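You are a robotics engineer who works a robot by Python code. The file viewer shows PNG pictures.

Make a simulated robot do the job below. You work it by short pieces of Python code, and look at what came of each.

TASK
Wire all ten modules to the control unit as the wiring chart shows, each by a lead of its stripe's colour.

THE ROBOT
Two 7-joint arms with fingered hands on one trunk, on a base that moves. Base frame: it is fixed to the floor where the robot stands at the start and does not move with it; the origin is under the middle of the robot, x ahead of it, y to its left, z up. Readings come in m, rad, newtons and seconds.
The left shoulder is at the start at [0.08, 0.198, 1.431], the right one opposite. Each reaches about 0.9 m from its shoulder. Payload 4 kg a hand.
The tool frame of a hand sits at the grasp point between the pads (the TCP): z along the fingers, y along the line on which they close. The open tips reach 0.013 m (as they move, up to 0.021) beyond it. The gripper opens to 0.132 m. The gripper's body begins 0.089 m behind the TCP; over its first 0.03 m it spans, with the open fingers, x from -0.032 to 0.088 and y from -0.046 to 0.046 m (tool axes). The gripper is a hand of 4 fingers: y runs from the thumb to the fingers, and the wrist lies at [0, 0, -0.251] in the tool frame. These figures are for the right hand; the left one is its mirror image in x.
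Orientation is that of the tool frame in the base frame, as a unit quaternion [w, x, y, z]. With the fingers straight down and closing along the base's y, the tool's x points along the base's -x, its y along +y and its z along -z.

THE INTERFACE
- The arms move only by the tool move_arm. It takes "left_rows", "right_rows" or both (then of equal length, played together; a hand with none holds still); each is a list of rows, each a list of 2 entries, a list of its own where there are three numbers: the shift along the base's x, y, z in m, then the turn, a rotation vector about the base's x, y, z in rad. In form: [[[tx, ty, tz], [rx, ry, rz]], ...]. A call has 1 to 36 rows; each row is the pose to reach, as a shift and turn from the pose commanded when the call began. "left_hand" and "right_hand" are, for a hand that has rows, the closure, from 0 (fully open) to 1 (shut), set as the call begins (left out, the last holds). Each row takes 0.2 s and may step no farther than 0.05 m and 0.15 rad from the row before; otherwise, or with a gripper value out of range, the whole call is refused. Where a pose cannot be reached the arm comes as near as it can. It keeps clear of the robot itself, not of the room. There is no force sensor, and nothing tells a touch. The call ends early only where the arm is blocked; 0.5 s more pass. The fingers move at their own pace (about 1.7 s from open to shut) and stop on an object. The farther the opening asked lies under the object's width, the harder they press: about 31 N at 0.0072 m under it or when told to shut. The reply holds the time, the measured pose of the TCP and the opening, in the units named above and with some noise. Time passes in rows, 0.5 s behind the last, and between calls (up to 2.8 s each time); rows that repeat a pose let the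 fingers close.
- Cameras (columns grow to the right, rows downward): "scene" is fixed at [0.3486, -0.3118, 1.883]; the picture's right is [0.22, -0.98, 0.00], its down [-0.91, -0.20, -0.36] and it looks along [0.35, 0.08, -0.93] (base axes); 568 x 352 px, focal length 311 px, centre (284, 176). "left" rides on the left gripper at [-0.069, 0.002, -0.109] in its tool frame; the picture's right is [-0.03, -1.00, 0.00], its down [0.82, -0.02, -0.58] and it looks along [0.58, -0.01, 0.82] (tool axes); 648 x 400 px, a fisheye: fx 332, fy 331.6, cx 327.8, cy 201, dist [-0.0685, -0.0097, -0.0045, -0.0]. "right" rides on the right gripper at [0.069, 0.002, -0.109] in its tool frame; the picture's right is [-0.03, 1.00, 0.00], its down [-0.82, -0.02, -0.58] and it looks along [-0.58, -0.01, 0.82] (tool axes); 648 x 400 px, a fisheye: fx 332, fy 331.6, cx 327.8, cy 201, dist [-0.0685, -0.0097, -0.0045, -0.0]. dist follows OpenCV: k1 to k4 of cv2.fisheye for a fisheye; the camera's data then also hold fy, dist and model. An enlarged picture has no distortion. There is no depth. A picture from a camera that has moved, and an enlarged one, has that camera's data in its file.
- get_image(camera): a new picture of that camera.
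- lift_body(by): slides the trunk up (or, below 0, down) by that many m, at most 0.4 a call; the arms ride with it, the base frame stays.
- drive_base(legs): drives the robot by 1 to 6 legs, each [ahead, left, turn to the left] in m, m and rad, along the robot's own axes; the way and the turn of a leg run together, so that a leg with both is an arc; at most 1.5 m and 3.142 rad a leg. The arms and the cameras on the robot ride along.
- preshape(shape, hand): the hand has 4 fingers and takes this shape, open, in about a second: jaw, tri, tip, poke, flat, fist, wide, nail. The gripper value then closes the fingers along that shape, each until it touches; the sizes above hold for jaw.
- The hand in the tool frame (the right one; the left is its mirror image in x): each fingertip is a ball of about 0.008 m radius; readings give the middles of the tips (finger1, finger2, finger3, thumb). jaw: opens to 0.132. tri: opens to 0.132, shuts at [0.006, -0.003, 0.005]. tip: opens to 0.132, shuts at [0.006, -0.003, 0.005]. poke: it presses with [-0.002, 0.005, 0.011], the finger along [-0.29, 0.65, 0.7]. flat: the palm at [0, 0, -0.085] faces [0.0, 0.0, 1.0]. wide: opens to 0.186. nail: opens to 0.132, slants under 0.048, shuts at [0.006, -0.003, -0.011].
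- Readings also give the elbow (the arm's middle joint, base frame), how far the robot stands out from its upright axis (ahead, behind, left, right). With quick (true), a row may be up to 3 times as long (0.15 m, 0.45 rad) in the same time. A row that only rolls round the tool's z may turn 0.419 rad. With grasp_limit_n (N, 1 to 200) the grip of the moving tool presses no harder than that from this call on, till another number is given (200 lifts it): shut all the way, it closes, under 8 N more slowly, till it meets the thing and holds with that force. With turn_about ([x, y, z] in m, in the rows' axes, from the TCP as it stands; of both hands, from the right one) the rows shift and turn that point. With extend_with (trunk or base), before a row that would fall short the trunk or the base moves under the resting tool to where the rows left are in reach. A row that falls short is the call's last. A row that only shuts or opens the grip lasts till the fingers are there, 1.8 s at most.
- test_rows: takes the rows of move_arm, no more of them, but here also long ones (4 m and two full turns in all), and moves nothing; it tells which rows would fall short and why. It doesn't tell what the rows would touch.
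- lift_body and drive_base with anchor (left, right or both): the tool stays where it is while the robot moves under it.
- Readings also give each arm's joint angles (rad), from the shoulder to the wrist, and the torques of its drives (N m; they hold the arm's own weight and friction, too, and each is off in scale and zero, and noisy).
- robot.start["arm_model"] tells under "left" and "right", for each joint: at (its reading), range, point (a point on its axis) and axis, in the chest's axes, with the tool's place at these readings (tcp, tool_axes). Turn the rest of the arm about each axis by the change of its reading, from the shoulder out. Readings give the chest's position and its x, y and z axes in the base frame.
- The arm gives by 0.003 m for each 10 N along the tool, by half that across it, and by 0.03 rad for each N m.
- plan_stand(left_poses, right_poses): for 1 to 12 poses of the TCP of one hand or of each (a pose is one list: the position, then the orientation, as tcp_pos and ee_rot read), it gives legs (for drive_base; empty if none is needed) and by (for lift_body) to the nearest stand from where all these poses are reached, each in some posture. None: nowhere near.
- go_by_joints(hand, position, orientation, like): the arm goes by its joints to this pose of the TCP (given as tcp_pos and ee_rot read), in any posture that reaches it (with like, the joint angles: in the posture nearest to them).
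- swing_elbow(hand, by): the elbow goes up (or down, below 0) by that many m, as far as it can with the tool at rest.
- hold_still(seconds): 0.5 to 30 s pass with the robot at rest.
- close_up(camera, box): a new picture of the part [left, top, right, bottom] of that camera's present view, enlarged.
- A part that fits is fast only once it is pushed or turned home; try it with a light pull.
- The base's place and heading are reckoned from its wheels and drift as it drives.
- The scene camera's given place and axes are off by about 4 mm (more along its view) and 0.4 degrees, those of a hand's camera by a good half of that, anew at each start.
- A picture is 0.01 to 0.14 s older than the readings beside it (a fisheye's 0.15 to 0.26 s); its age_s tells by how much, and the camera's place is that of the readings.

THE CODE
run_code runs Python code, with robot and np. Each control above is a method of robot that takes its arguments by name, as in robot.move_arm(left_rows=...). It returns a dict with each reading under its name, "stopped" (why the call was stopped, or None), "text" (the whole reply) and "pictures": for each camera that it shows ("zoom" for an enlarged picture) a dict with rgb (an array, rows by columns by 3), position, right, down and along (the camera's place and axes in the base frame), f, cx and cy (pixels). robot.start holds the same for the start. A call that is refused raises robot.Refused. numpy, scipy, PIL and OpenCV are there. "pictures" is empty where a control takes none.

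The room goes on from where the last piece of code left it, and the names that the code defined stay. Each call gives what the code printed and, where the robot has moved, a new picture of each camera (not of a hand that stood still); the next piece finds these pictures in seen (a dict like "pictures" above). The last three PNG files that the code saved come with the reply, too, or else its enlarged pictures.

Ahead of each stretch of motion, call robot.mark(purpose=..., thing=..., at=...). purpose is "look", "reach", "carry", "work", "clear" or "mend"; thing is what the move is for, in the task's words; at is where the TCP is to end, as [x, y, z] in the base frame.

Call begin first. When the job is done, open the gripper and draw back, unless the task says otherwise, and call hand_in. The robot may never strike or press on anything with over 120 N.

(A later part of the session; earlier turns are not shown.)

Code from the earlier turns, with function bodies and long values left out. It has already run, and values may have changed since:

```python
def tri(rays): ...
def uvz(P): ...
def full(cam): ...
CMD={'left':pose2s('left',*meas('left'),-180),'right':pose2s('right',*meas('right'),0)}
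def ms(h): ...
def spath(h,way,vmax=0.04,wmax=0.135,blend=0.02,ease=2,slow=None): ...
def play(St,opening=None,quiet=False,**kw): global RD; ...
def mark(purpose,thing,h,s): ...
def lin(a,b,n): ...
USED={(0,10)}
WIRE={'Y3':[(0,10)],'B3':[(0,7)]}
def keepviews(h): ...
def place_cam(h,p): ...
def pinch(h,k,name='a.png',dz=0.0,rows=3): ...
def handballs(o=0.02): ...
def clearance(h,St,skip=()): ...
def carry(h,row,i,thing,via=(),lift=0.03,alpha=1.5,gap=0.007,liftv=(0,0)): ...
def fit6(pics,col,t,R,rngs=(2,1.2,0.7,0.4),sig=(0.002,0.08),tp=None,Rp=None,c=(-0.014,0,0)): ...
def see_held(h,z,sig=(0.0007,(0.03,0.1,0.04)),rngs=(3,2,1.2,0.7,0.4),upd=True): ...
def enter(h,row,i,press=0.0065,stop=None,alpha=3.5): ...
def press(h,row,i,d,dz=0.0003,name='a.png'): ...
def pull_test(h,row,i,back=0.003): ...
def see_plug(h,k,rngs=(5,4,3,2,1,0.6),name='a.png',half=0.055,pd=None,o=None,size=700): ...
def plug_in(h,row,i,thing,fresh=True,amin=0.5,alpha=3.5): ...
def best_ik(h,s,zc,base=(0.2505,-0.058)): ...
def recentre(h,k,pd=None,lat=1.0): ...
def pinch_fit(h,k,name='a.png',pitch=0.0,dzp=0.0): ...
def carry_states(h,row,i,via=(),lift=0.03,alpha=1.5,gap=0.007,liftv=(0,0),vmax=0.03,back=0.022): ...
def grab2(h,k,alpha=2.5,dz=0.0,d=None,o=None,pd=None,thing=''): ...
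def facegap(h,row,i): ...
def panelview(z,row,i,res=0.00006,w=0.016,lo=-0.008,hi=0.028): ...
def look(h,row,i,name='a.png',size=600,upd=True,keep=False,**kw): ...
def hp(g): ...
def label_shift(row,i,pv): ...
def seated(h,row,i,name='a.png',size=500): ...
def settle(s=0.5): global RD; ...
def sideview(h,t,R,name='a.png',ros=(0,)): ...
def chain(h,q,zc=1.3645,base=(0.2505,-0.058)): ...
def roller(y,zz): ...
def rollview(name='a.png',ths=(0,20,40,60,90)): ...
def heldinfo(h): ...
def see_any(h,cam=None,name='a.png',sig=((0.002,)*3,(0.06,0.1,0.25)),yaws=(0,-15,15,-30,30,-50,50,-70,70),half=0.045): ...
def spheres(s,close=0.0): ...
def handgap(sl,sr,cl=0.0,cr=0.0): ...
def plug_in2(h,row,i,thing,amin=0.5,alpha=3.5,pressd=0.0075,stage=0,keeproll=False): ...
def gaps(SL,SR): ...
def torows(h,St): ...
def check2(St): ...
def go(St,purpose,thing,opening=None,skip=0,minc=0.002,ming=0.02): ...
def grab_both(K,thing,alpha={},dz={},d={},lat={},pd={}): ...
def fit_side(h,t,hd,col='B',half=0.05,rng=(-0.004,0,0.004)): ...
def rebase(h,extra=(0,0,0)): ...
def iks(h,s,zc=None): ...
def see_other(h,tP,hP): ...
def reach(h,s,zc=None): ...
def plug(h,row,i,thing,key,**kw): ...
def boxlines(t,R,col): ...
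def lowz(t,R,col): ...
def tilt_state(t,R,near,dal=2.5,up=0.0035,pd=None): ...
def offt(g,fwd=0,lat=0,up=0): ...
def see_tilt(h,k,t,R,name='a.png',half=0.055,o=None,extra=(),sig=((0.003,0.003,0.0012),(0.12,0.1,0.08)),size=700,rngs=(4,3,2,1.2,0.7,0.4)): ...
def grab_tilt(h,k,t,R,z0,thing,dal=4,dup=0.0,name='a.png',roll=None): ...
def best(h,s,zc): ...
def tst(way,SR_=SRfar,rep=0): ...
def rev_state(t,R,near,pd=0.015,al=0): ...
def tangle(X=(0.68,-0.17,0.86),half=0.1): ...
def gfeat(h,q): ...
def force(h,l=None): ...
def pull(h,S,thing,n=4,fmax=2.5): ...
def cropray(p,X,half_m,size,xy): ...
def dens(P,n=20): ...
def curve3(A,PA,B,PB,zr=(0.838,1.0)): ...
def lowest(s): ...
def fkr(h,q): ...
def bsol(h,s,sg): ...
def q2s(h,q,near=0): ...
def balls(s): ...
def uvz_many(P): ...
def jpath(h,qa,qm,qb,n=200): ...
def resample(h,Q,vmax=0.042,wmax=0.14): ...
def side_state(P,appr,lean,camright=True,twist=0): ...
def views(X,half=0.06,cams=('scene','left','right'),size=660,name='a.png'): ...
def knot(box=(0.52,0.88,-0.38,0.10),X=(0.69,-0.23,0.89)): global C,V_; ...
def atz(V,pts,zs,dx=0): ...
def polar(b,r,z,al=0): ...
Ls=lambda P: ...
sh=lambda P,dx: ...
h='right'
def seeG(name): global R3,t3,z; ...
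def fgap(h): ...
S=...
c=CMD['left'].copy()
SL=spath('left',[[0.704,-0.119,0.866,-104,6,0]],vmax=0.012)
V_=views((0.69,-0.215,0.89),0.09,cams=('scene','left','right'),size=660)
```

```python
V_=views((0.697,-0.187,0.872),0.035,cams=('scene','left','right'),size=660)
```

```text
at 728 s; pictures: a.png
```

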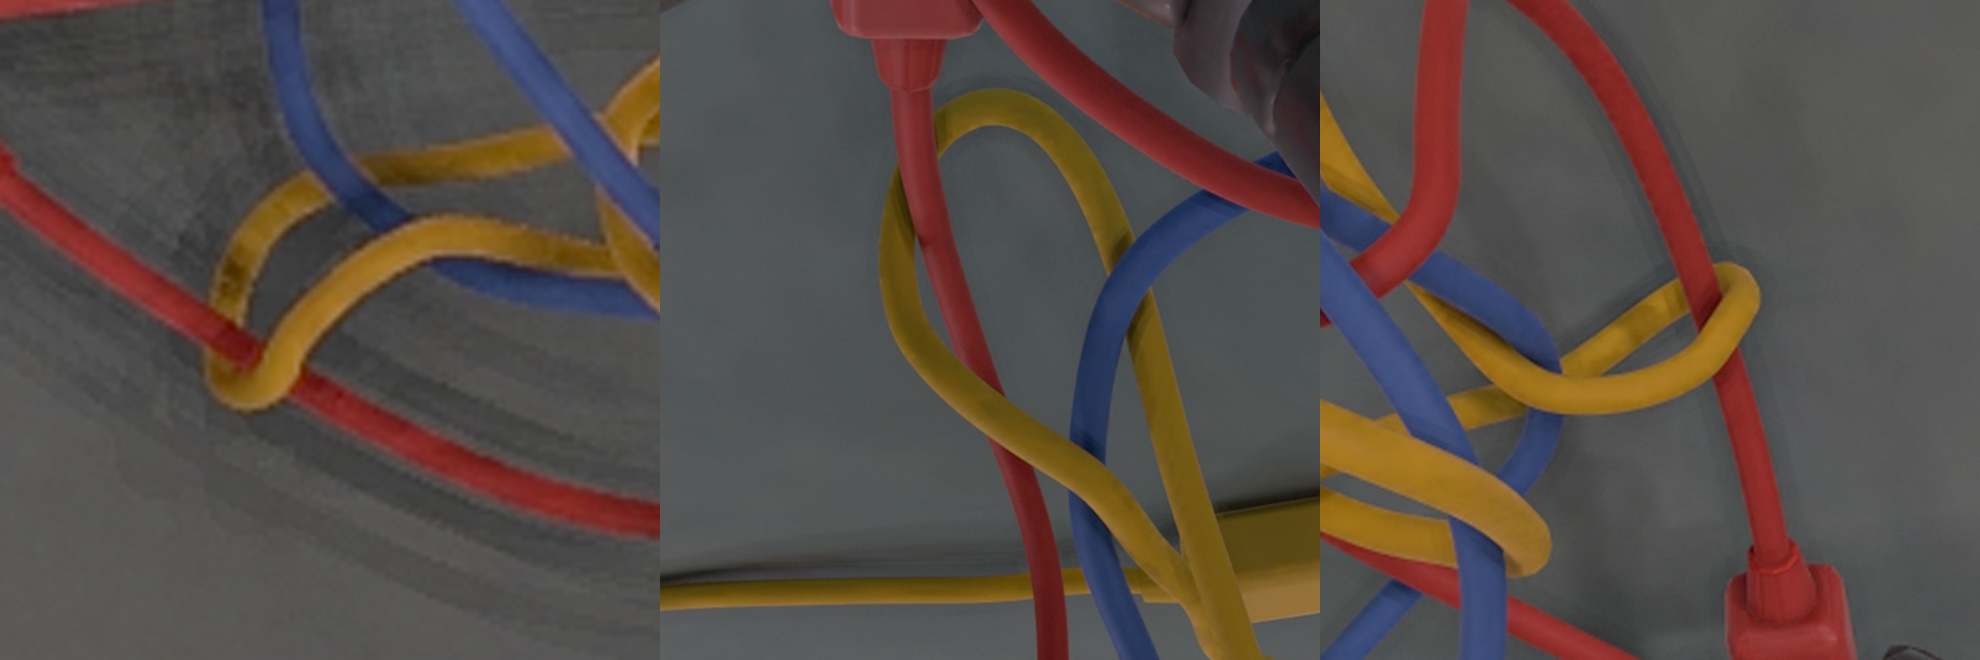

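```python
EL=[(1215,600),(1170,420),(1140,310),(1110,225),(1080,160),(1040,120),(1000,105),(960,118),(925,155),(900,215),(897,280),(915,345),(960,395),(1030,445),(1100,490),(1160,560)]
ER=[(1400,430),(1480,408),(1540,385),(1600,350),(1650,312),(1700,285),(1728,275),(1745,295),(1730,335),(1695,372),(1640,392),(1570,396),(1510,375),(1450,320)]
c=curve3(V_['left'],sh(EL,660),V_['right'],sh(ER,1320))
print('B3');c=curve3(V_['left'],sh([(1200,210),(1140,262),(1105,330),(1088,420),(1090,520)],660),V_['right'],sh([(1340,640),(1440,560),(1510,480),(1542,430),(1540,365),(1490,315),(1410,262),(1330,215)],1320))
for nm,a,b in (('boot end',(908,88),(1772,556)),('cord in eye',(935,250),(1712,330))):
    print(nm,uvz(tri([cropray(*V_['left'],(a[0]-660,a[1])),cropray(*V_['right'],(b[0]-1320,b[1]))])[0]).round(4))
print(ms('left').round(4))
```

```text
(555, 600) [array([ 0.7166, -0.2012,  0.8959])]
   (510, 420) [array([ 0.7147, -0.191 ,  0.8821]), array([ 0.714 , -0.1993,  0.8777])]
   (480, 310) [array([ 0.7133, -0.1849,  0.873 ]), array([ 0.713 , -0.1866,  0.872 ])]
   (450, 225) [array([ 0.7116, -0.1802,  0.8657]), array([ 0.7115, -0.179 ,  0.8664])]
   (420, 160) [array([ 0.7092, -0.1769,  0.8594]), array([ 0.7093, -0.1736,  0.8617])]
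   (380, 120) [array([ 0.7054, -0.1754,  0.8547]), array([ 0.706 , -0.1701,  0.8587])]
   (340, 105) [array([ 0.7009, -0.1754,  0.8519]), array([ 0.702 , -0.1688,  0.857 ])]
   (300, 118) [array([ 0.6962, -0.1765,  0.852 ]), array([ 0.6975, -0.17  ,  0.8571])]
   (265, 155) [array([ 0.6918, -0.1787,  0.8547]), array([ 0.6928, -0.1737,  0.8584])]
   (240, 215) []
   (237, 280) [array([ 0.6875, -0.1843,  0.8665]), array([ 0.6876, -0.1835,  0.8669])]
   (255, 345) [array([ 0.6883, -0.1899,  0.8711]), array([ 0.6895, -0.1844,  0.8744])]
   (300, 395) [array([ 0.6927, -0.1924,  0.8761]), array([ 0.694 , -0.1856,  0.8799])]
   (370, 445) [array([ 0.7   , -0.1933,  0.882 ]), array([ 0.7003, -0.1892,  0.8841])]
   (440, 490) [array([ 0.7066, -0.1948,  0.8868]), array([ 0.7065, -0.1953,  0.8865])]
   (500, 560) [array([ 0.7119, -0.1987,  0.8927])]
B3
   (540, 210) [array([ 0.7214, -0.1713,  0.8712]), array([ 0.7203, -0.1913,  0.8576])]
   (480, 262) [array([ 0.7144, -0.1775,  0.8722]), array([ 0.7135, -0.1878,  0.8656])]
   (445, 330) []
   (428, 420) []
   (430, 520) [array([ 0.7054, -0.195 ,  0.8896]), array([ 0.7048, -0.1993,  0.8876])]
boot end [ 0.6969 -0.1498  0.8687]
cord in eye [ 0.6925 -0.1802  0.866 ]
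[   0.7047   -0.1198    0.8662 -103.6729    6.1141   -0.1552]
at 728 s; pictures: none, as the robot has not moved
```

```python
SL=spath('left',[[0.7005,-0.136,0.8665,-95,2,0],[0.6992,-0.151,0.8665,-90,0,0]],vmax=0.01)
go({'left':SL},'work','red lead (plug back through the eye)');settle()
V_=views((0.699,-0.183,0.868),0.035,cams=('scene','left','right'),size=660)
```

```text
left t=729.1 [ 0.6989 -0.1509  0.8651] [-89.6   0.1  -0.2] err mm [-0.3  0.1 -1.4] deg [ 0.4  0.1 -0.2] w=10.7 q [-0.56  0.3   0.66  0.63  2.52  1.94 -0.06]
at 730 s; pictures: scene, left, a.png
```

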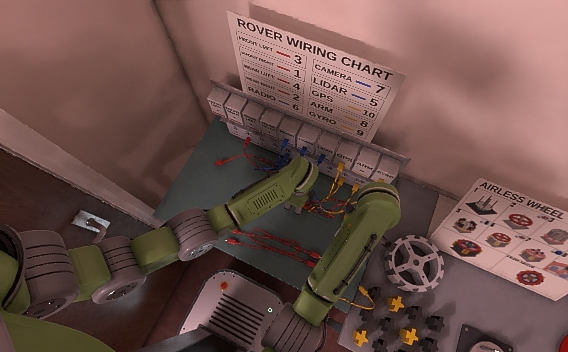

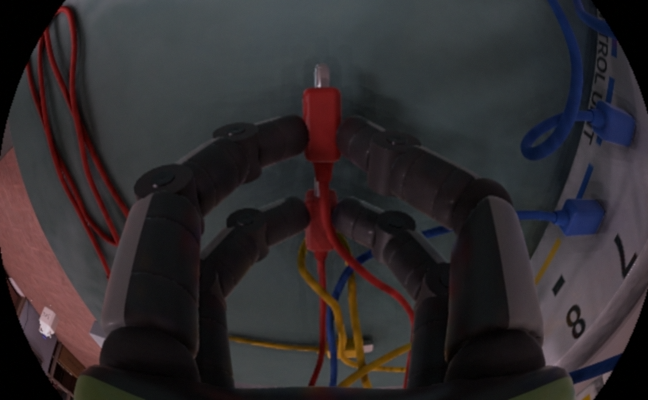

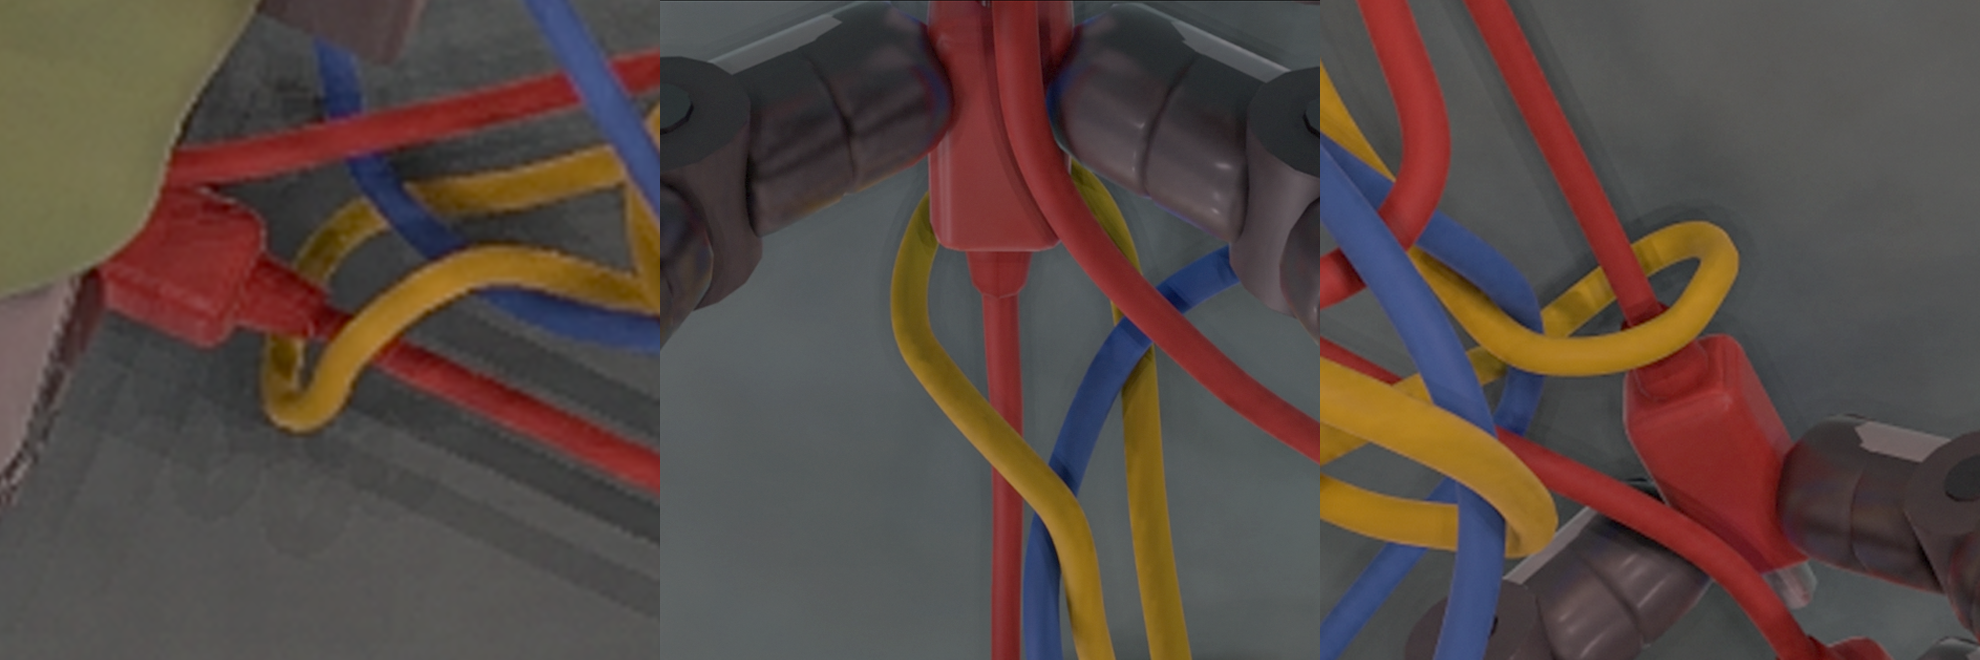

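```python
EL=[(1150,500),(1137,380),(1122,255),(1090,190)];EL2=[(920,215),(908,300),(940,370),(1000,440),(1060,500)]
ER=[(1400,400),(1480,362),(1560,310),(1620,265),(1660,243),(1695,237),(1722,262),(1700,315),(1650,348),(1580,358),(1500,335),(1440,285)]
c=curve3(V_['left'],sh(EL+EL2,660),V_['right'],sh(ER,1320))
print(uvz(tri([cropray(*V_['left'],(1001-660,293)),cropray(*V_['right'],(1643-1320,318))])[0]).round(4))
atz(V_['right'],[(1660,243),(1695,237),(1722,262)],(0.85,0.855,0.86),1320)
```

```text
(490, 500) [array([ 0.7161, -0.194 ,  0.8809])]
   (477, 380) [array([ 0.715 , -0.1877,  0.8704]), array([ 0.7152, -0.1906,  0.8678])]
   (462, 255) [array([ 0.7136, -0.1811,  0.8583]), array([ 0.7131, -0.1793,  0.8601])]
   (430, 190) [array([ 0.7101, -0.1781,  0.851 ]), array([ 0.7094, -0.1734,  0.8562])]
   (260, 215) []
   (248, 300) []
   (280, 370) [array([ 0.6937, -0.1917,  0.866 ]), array([ 0.6939, -0.1851,  0.8719])]
   (340, 440) [array([ 0.7005, -0.1943,  0.8734]), array([ 0.7002, -0.1885,  0.878 ])]
   (400, 500) [array([ 0.7069, -0.1957,  0.8798]), array([ 0.7067, -0.1944,  0.8808])]
[ 0.7002 -0.1818  0.8639]
(1660, 243) [(np.float64(0.6988), np.float64(-0.181), np.float64(0.85)), (np.float64(0.6974), np.float64(-0.1844), np.float64(0.855)), (np.float64(0.696), np.float64(-0.1877), np.float64(0.86))]
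(1695, 237) [(np.float64(0.6949), np.float64(-0.1804), np.float64(0.85)), (np.float64(0.6935), np.float64(-0.1837), np.float64(0.855)), (np.float64(0.6922), np.float64(-0.1871), np.float64(0.86))]
(1722, 262) [(np.float64(0.6933), np.float64(-0.1761), np.float64(0.85)), (np.float64(0.692), np.float64(-0.1795), np.float64(0.855)), (np.float64(0.6907), np.float64(-0.183), np.float64(0.86))]
at 730 s; pictures: none, as the robot has not moved
```

```python
c=CMD['left'].copy();a=c+[0.0015,-0.001,-0.0025,0,0,0];SL=np.array([a]+lin(a,a+[0,-0.017,0,0,0,0],4))
go({'left':SL},'work','red lead (plug back through the eye)');settle()
V_=views((0.699,-0.19,0.866),0.035,cams=('scene','left','right'),size=660)
```

```text
left t=731.1 [ 0.7015 -0.1707  0.8626] [-89.6   0.2  -0.3] err mm [ 0.8 -1.7 -1.4] deg [ 0.4  0.2 -0.3] w=10.7 q [-0.59  0.37  0.6   0.59  2.54  1.9  -0.01]
at 733 s; pictures: scene, left, a.png
```

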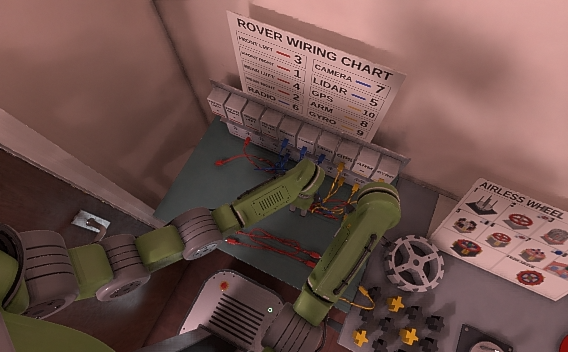

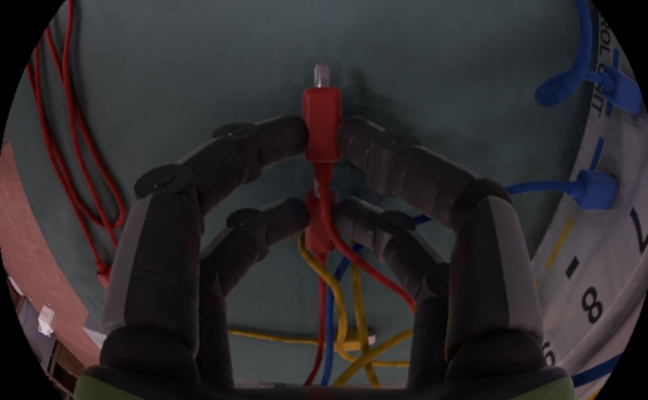

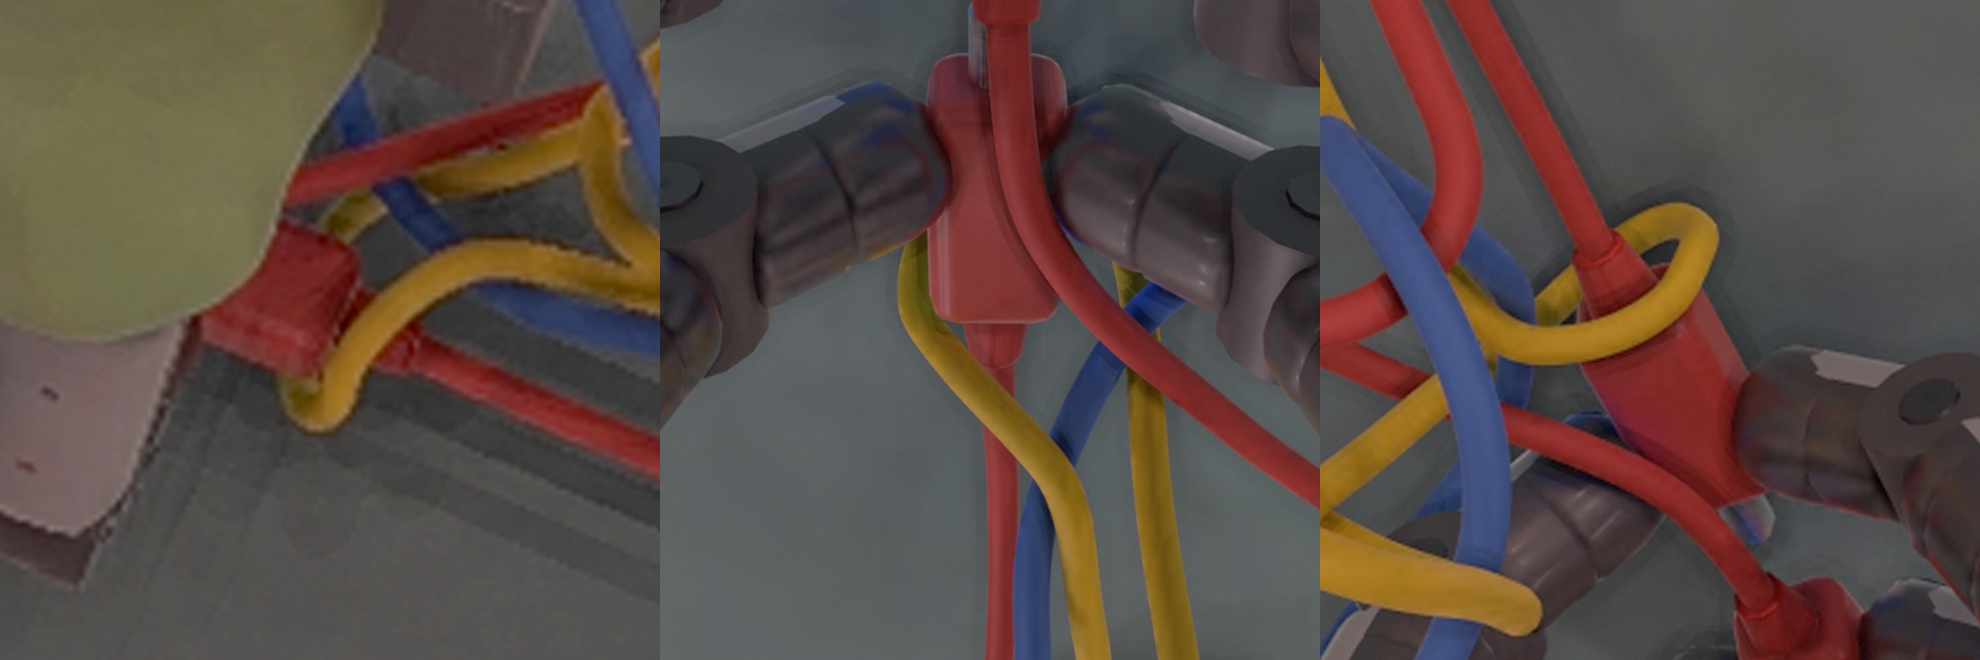

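```python
V_=views((0.695,-0.26,0.885),0.08,cams=('scene','left','right'),size=660)
```

```text
at 737 s; pictures: a.png
```

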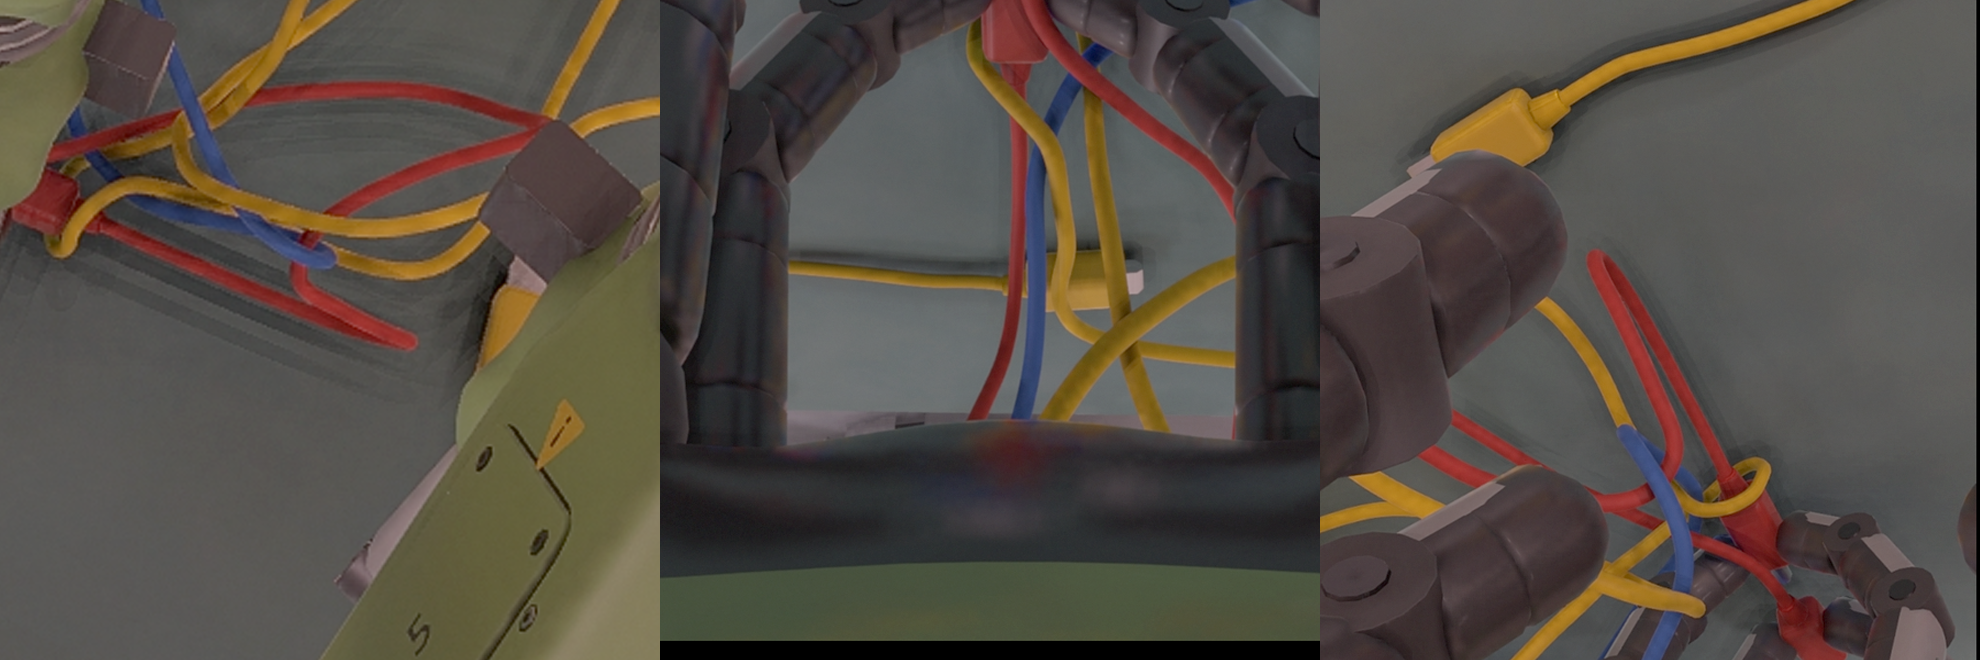

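```python
print('tail');c=curve3(V_['scene'],[(150,243),(250,285),(330,320),(380,338),(408,343)],V_['right'],sh([(1722,470),(1690,405),(1650,335),(1615,270),(1600,257),(1595,262)],1320))
print('return');c=curve3(V_['scene'],[(400,337),(370,325),(340,311),(315,298),(298,275),(308,238),(345,208)],V_['right'],sh([(1600,257),(1595,262),(1610,290),(1640,360),(1670,420),(1673,460),(1650,490),(1620,503),(1560,492),(1425,440)],1320))
print('Y2');c=curve3(V_['scene'],[(200,180),(280,215),(360,230),(430,220),(480,205)],V_['right'],sh([(1700,608),(1660,597),(1610,580),(1440,505),(1400,490),(1350,480)],1320))
print('B3');c=curve3(V_['scene'],[(330,257),(290,248),(250,215)],V_['right'],sh([(1625,432),(1650,465),(1675,520),(1683,580),(1660,655)],1320))
```

```text
tail
   (150, 243) []
   (250, 285) []
   (330, 320) [array([ 0.7095, -0.2605,  0.8413])]
   (380, 338) [array([ 0.7047, -0.2728,  0.8624])]
   (408, 343) []
return
   (400, 337) [array([ 0.6777, -0.2723,  0.9652])]
   (370, 325) [array([ 0.7087, -0.2696,  0.8554]), array([ 0.7081, -0.2695,  0.8575]), array([ 0.6819, -0.2659,  0.9492])]
   (340, 311) [array([ 0.7095, -0.2616,  0.8528]), array([ 0.6863, -0.259 ,  0.934 ])]
   (315, 298) [array([ 0.7136, -0.255 ,  0.8399]), array([ 0.6897, -0.2529,  0.9233])]
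   (298, 275) [array([ 0.6922, -0.2471,  0.9262])]
   (308, 238) [array([ 0.6996, -0.2457,  0.9323])]
   (345, 208) [array([ 0.7091, -0.2507,  0.9351])]
Y2
   (200, 180) [array([ 0.6994, -0.2176,  0.9394])]
   (280, 215) [array([ 0.6929, -0.2374,  0.9619])]
   (360, 230) [array([ 0.693 , -0.2546,  0.9765])]
   (430, 220) [array([ 0.701 , -0.2677,  0.979 ])]
   (480, 205) [array([ 0.7089, -0.2763,  0.9782])]
B3
   (330, 257) [array([ 0.6848, -0.251 ,  0.975 ])]
   (290, 248) [array([ 0.7006, -0.2431,  0.9157]), array([ 0.6913, -0.2426,  0.9471])]
   (250, 215) [array([ 0.7139, -0.2315,  0.8823]), array([ 0.6953, -0.2314,  0.9443])]
at 737 s; pictures: none, as the robot has not moved
```

```python
c=curve3(V_['scene'],[(150,243),(200,264),(250,285),(290,302),(330,320),(380,338)],V_['left'],sh([(1020,90),(1018,200),(1015,290),(1005,360),(982,415)],660))
c=curve3(V_['right'],sh([(1690,405),(1670,370),(1650,335),(1630,297),(1615,270),(1600,257)],1320),V_['left'],sh([(1020,90),(1018,200),(1015,290),(1005,360),(982,415)],660))
o=tri([cropray(*V_['scene'],(411,343)),cropray(*V_['right'],(1597-1320,255))]);print(uvz(o[0]).round(4),o[1:])
V_=views((0.692,-0.275,0.90),0.05,cams=('scene','right'),size=800)
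```

```text
(150, 243) [array([ 0.7009, -0.2119,  0.8671])]
   (200, 264) [array([ 0.701 , -0.2252,  0.8688])]
   (250, 285) [array([ 0.7011, -0.2385,  0.8701])]
   (290, 302) [array([ 0.7011, -0.249 ,  0.8706])]
   (330, 320) [array([ 0.7012, -0.2596,  0.8703])]
   (380, 338) [array([ 0.6998, -0.2721,  0.8794]), array([ 0.6953, -0.2714,  0.8956])]
   (370, 405) [array([ 0.701 , -0.2246,  0.863 ])]
   (350, 370) [array([ 0.7012, -0.2374,  0.8645])]
   (330, 335) [array([ 0.7012, -0.2499,  0.8663])]
   (310, 297) [array([ 0.7012, -0.2618,  0.8665])]
   (295, 270) [array([ 0.7012, -0.2705,  0.8677])]
   (280, 257) [array([ 0.6994, -0.2795,  0.8793]), array([ 0.6978, -0.2815,  0.8847])]
[ 0.7016 -0.2794  0.8773] ([0.001, 0.001],)
at 740 s; pictures: a.png
```

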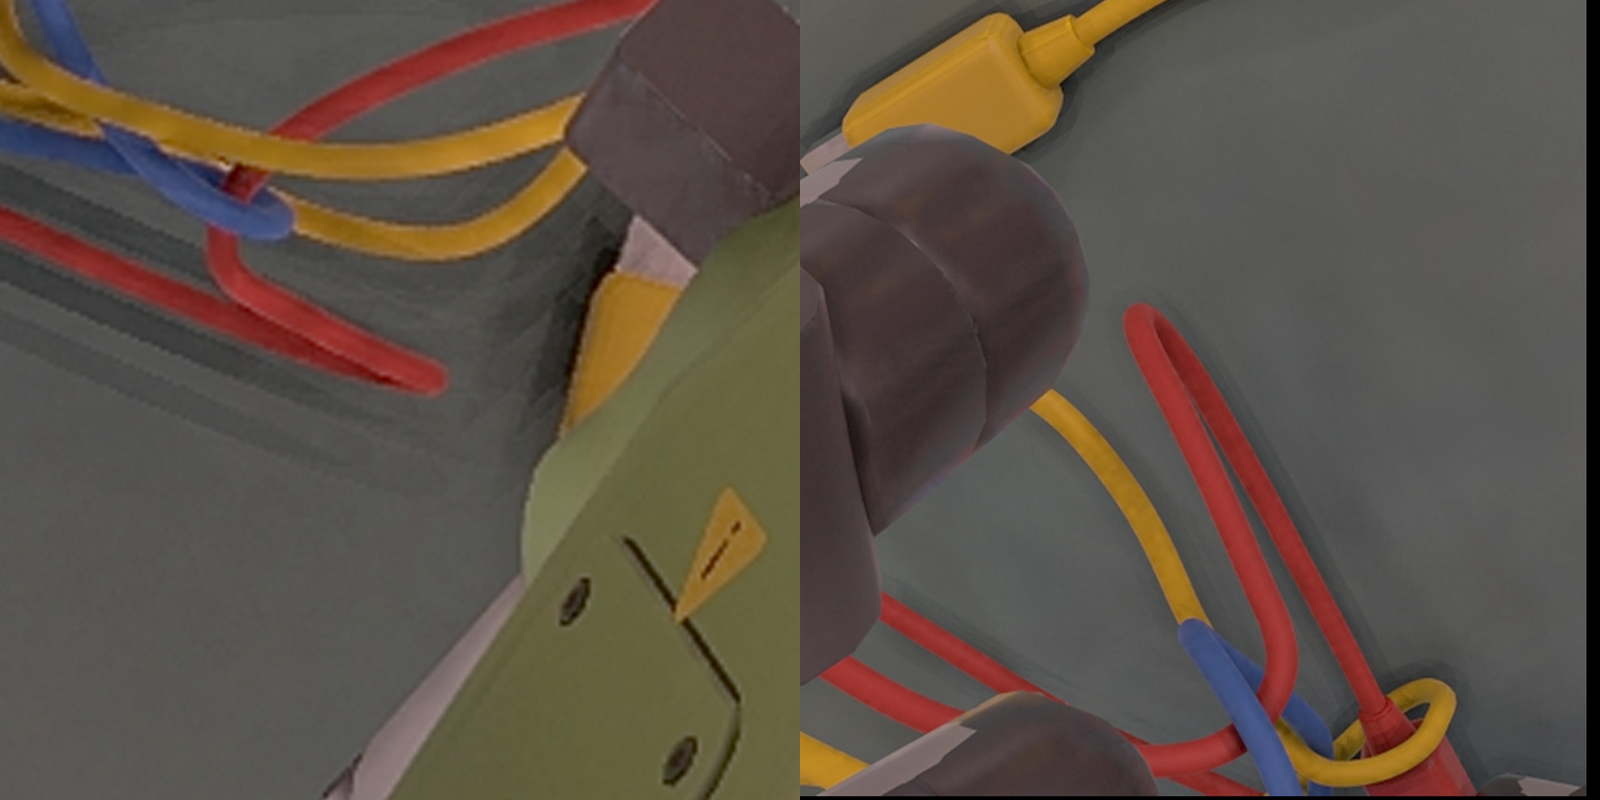

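```python
g=np.array([0.697,-0.2645,0.888,88,0,-30])
SR=spath('right',[[0.655,-0.325,0.96,82,0,-22],[0.694,-0.312,0.897,88,0,-30],[0.697,-0.29,0.89,88,0,-30],g],vmax=0.025,blend=0.012)
print(len(SR),min(lowest(s) for s in SR))
go({'right':SR},'reach','red lead (its bight on the right of the knot)',{'right':0.026});settle()
V_=views((0.697,-0.262,0.89),0.05,cams=('left','right'),size=800)
```

```text
10 0.8700500000000002
right t=745.7 [ 0.6977 -0.2659  0.8885] [ 87.6   0.1 -29.8] err mm [ 0.7 -1.4  0.5] deg [-0.4  0.1  0.2] w=25.8 q [ 0.08 -0.49  0.74  1.54  2.72  1.51 -0.48]
at 747 s; pictures: scene, right, a.png
```

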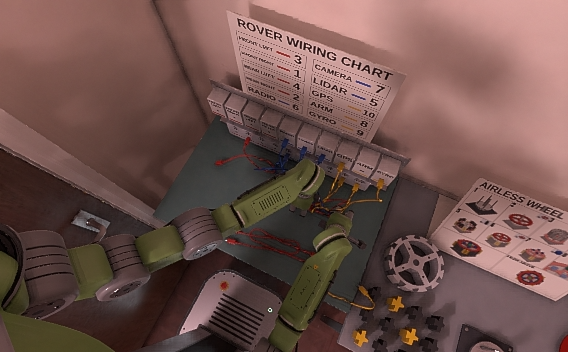

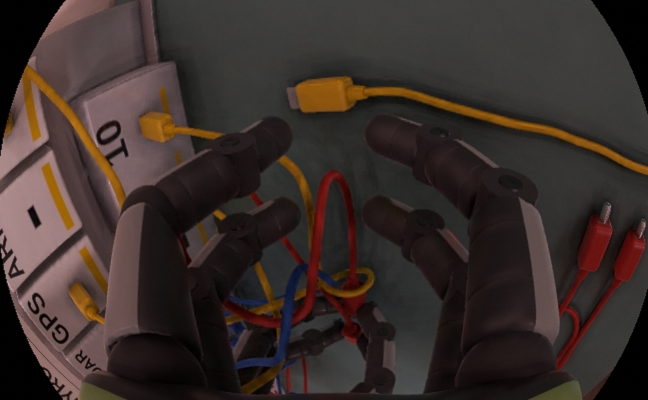

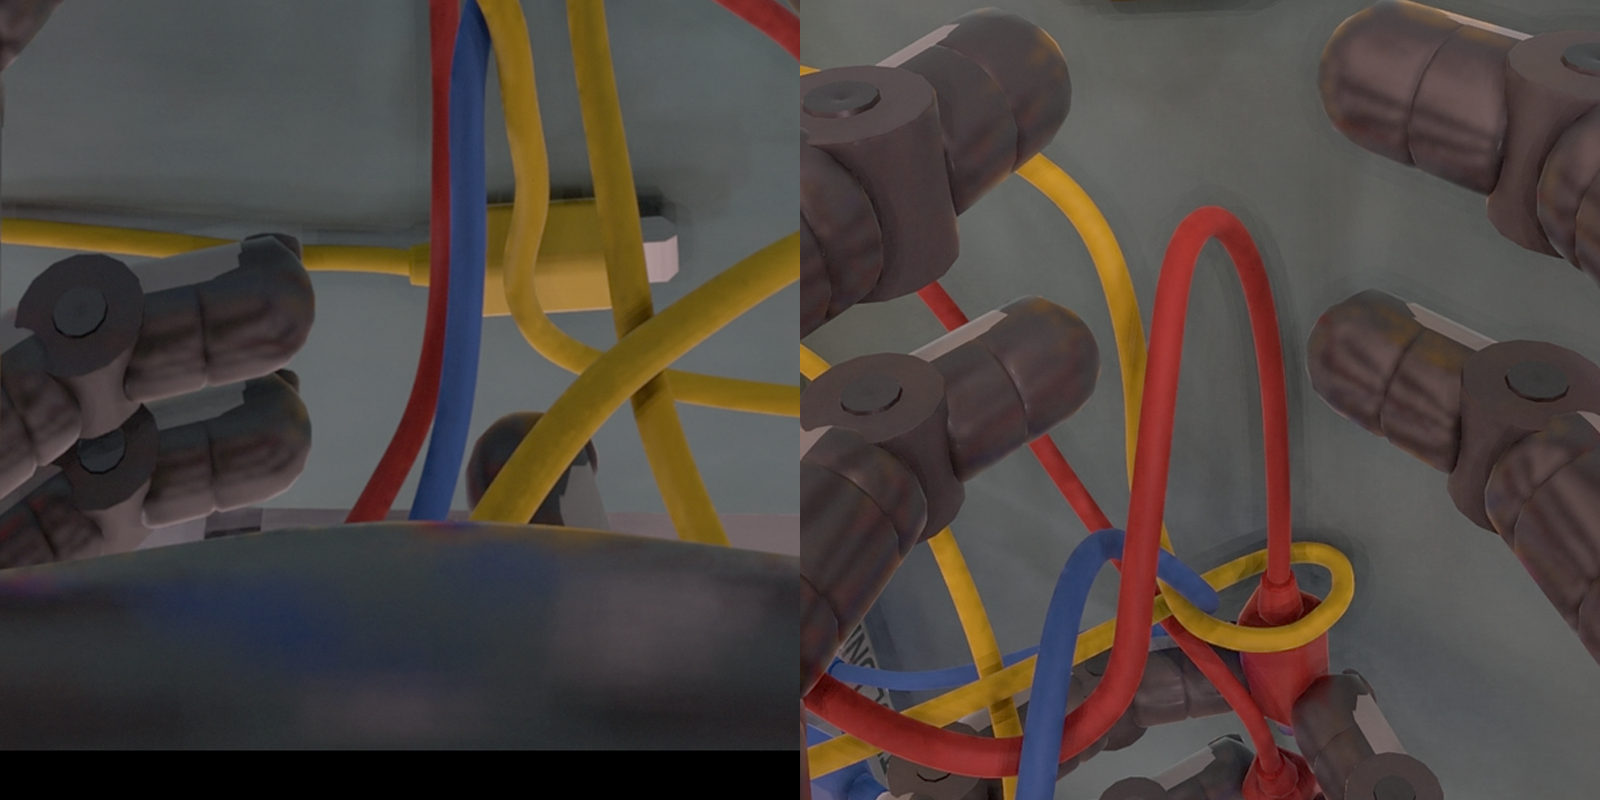

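```python
import inspect
V_=views((0.705,-0.22,0.89),0.10,size=800,name='a.png')
V2=views((0.699,-0.26,0.89),0.04,size=700,name='b.png')
from PIL import Image
ims=[Image.fromarray(full(c)['rgb']) for c in ('scene','left','right')]
Wd=sum(i.width for i in ims);im=Image.new('RGB',(Wd,400));x=0
for i in ims: im.paste(i,(x,0));x+=i.width
im.save('c.png')
```

```text
at 754 s; pictures: c.png
```

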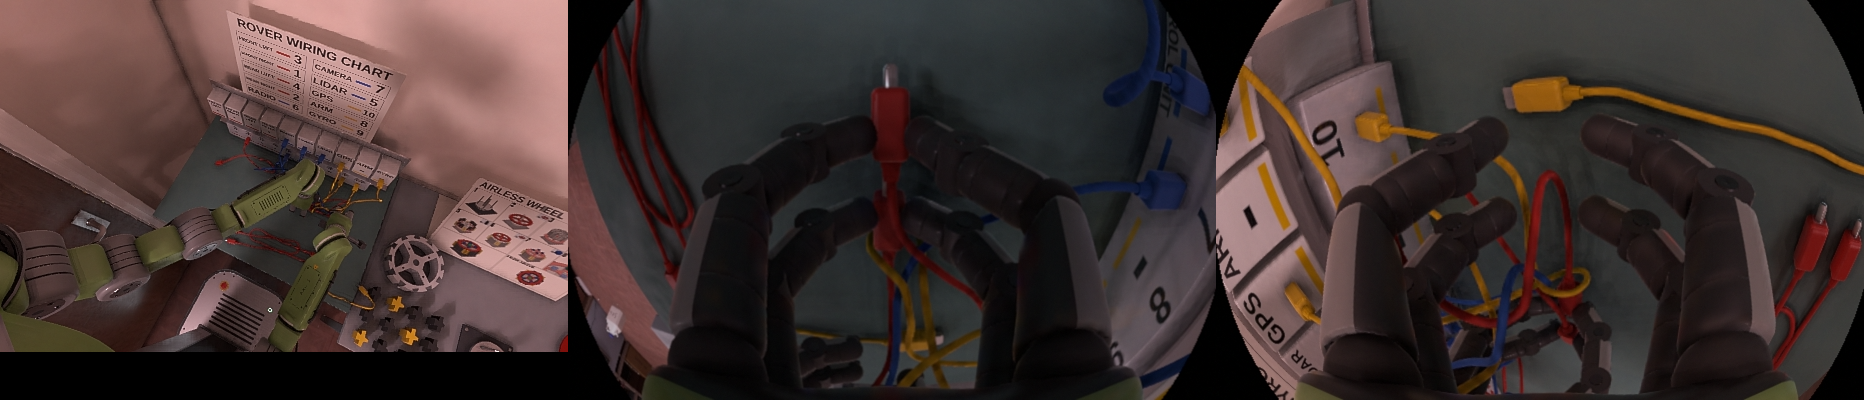

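View /tmp/a.png

```text
The path /tmp/a.png does not exist. Please provide a valid path.
```

```python
import os
print(os.getcwd(),os.listdir('.'))
V_=views((0.705,-0.22,0.89),0.10,size=800,name='a.png')
```

```text
/workdir/runs/start0 ['now.json', '.link', 't.png', '.new', 'a.png', '.mark', 'c.png', '.shown', 'printed.txt', 'pics', 'b.png']
at 758 s; pictures: none, as the robot has not moved
```

View /workdir/runs/start0/a.png

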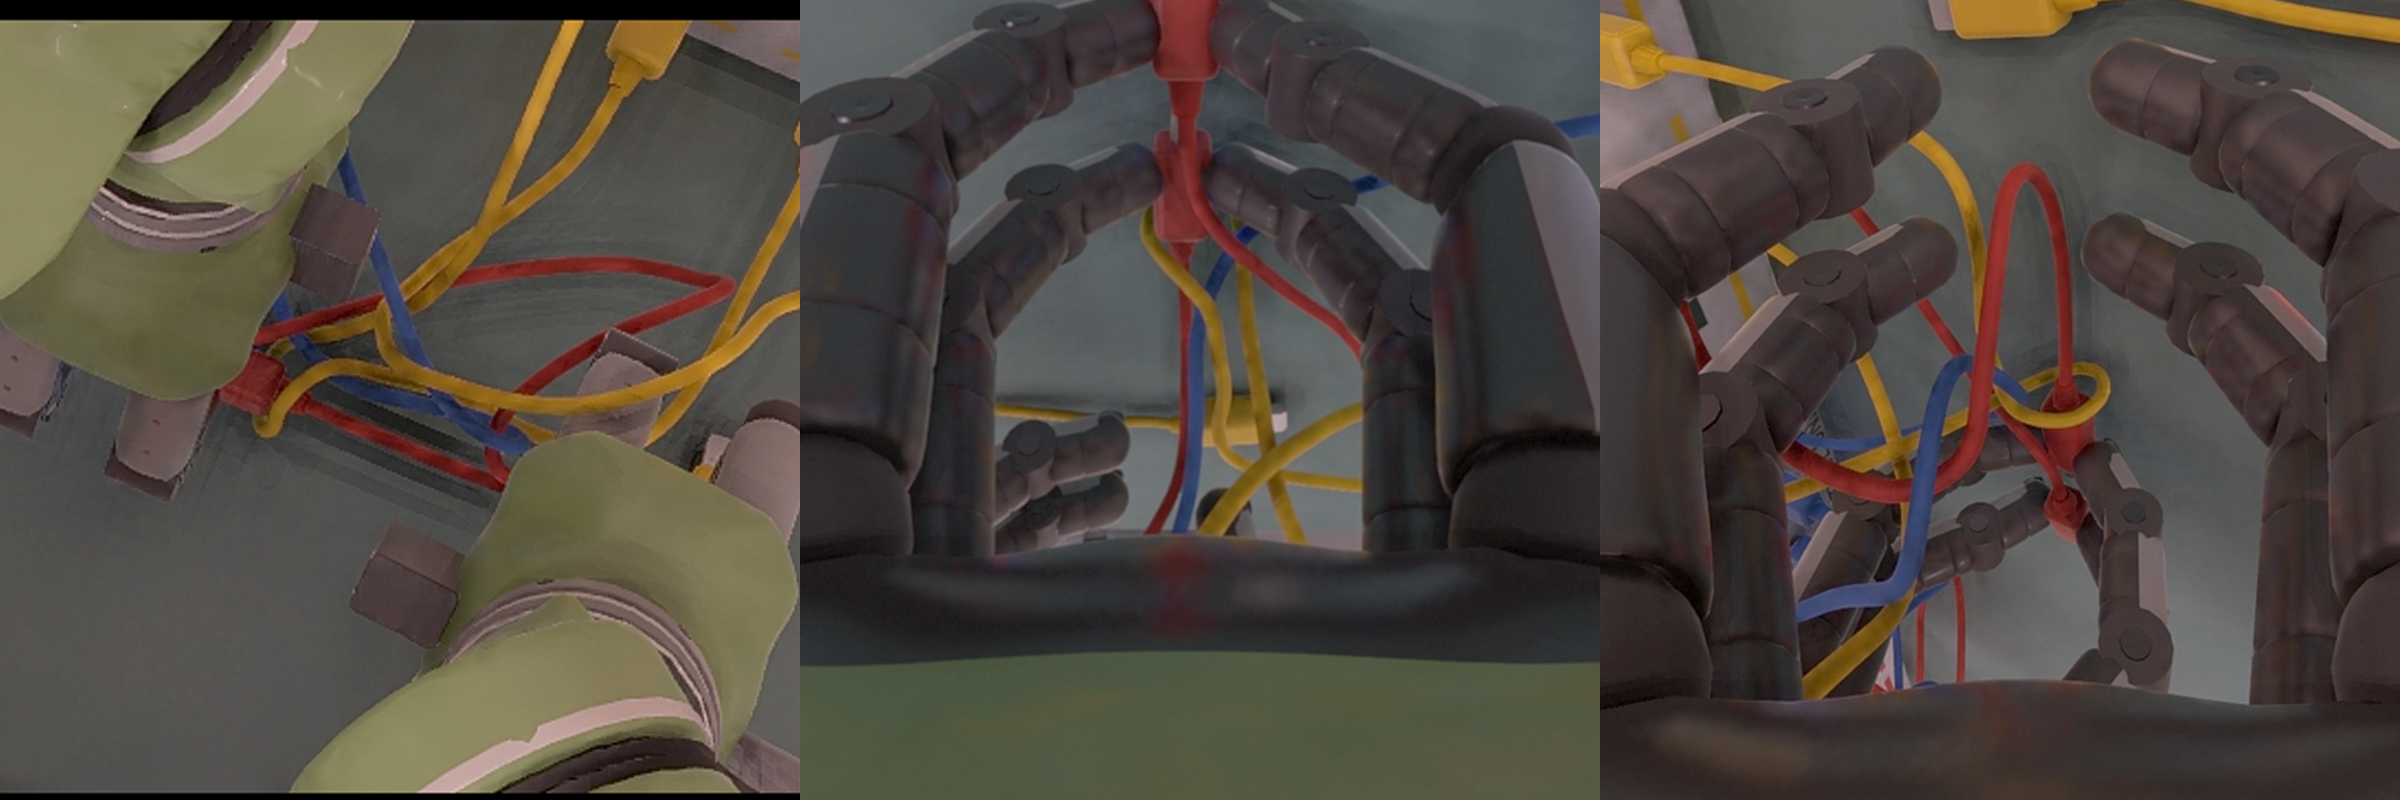

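View /workdir/runs/start0/b.png

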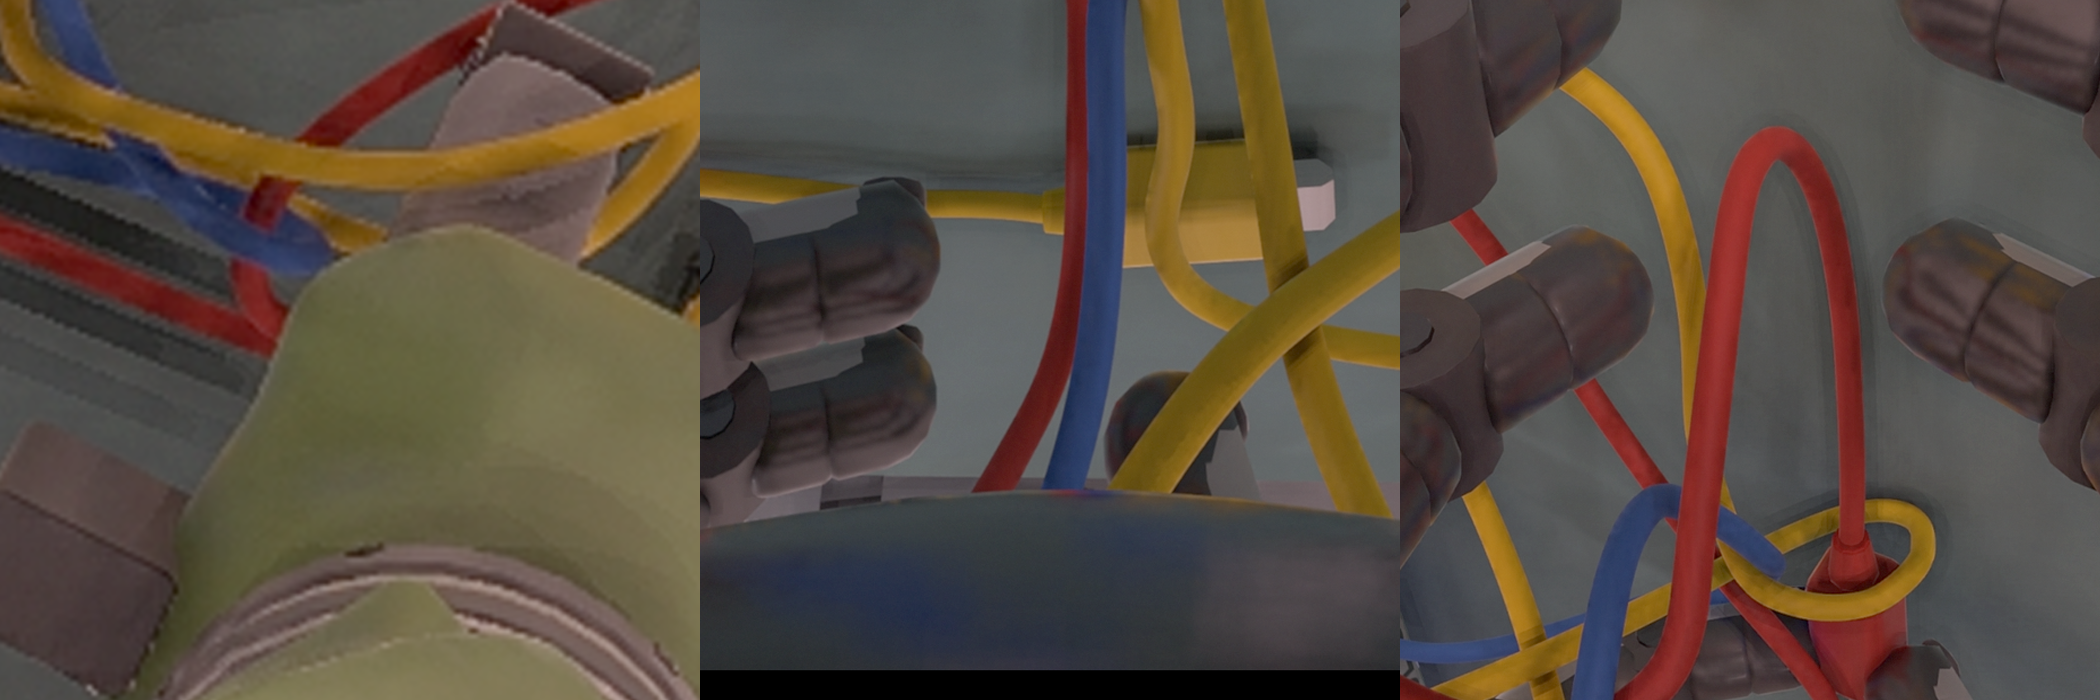

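```python
sR=CMD['right']+np.array([0.001,0.003,0,0,0,0]);sL=CMD['left']+np.array([0,0,-0.003,0,0,0])
mark('mend','red lead knotted in the GPS cord','right',sR)
play({'right':np.array(lin(CMD['right'],sR,2)+[sR]*2),'left':np.array(lin(CMD['left'],sL,2)+[sL]*2)},{'right':0.0})
print(fgap('right'),force('right'),force('left'))
V_=views((0.703,-0.24,0.89),0.07,size=640,name='a.png')
```

```text
right t=759.2 [ 0.6986 -0.2634  0.8886] [ 87.6   0.1 -29.9] err mm [ 0.6 -1.9  0.6] deg [-0.4  0.1  0.1] w=0.0 q [ 0.07 -0.48  0.74  1.54  2.72  1.51 -0.47]
left t=759.2 [ 0.7024 -0.1702  0.861 ] [-89.6   0.2  -0.3] err mm [ 1.7 -1.2 -0. ] deg [ 0.4  0.2 -0.3] w=10.7 q [-0.59  0.38  0.59  0.59  2.54  1.89 -0.01]
(np.float64(13.0), np.float64(15.2)) [-1.5 -0.1 -0.6] [ 0.  -0.4  0.9]
at 760 s; pictures: scene, right, a.png
```

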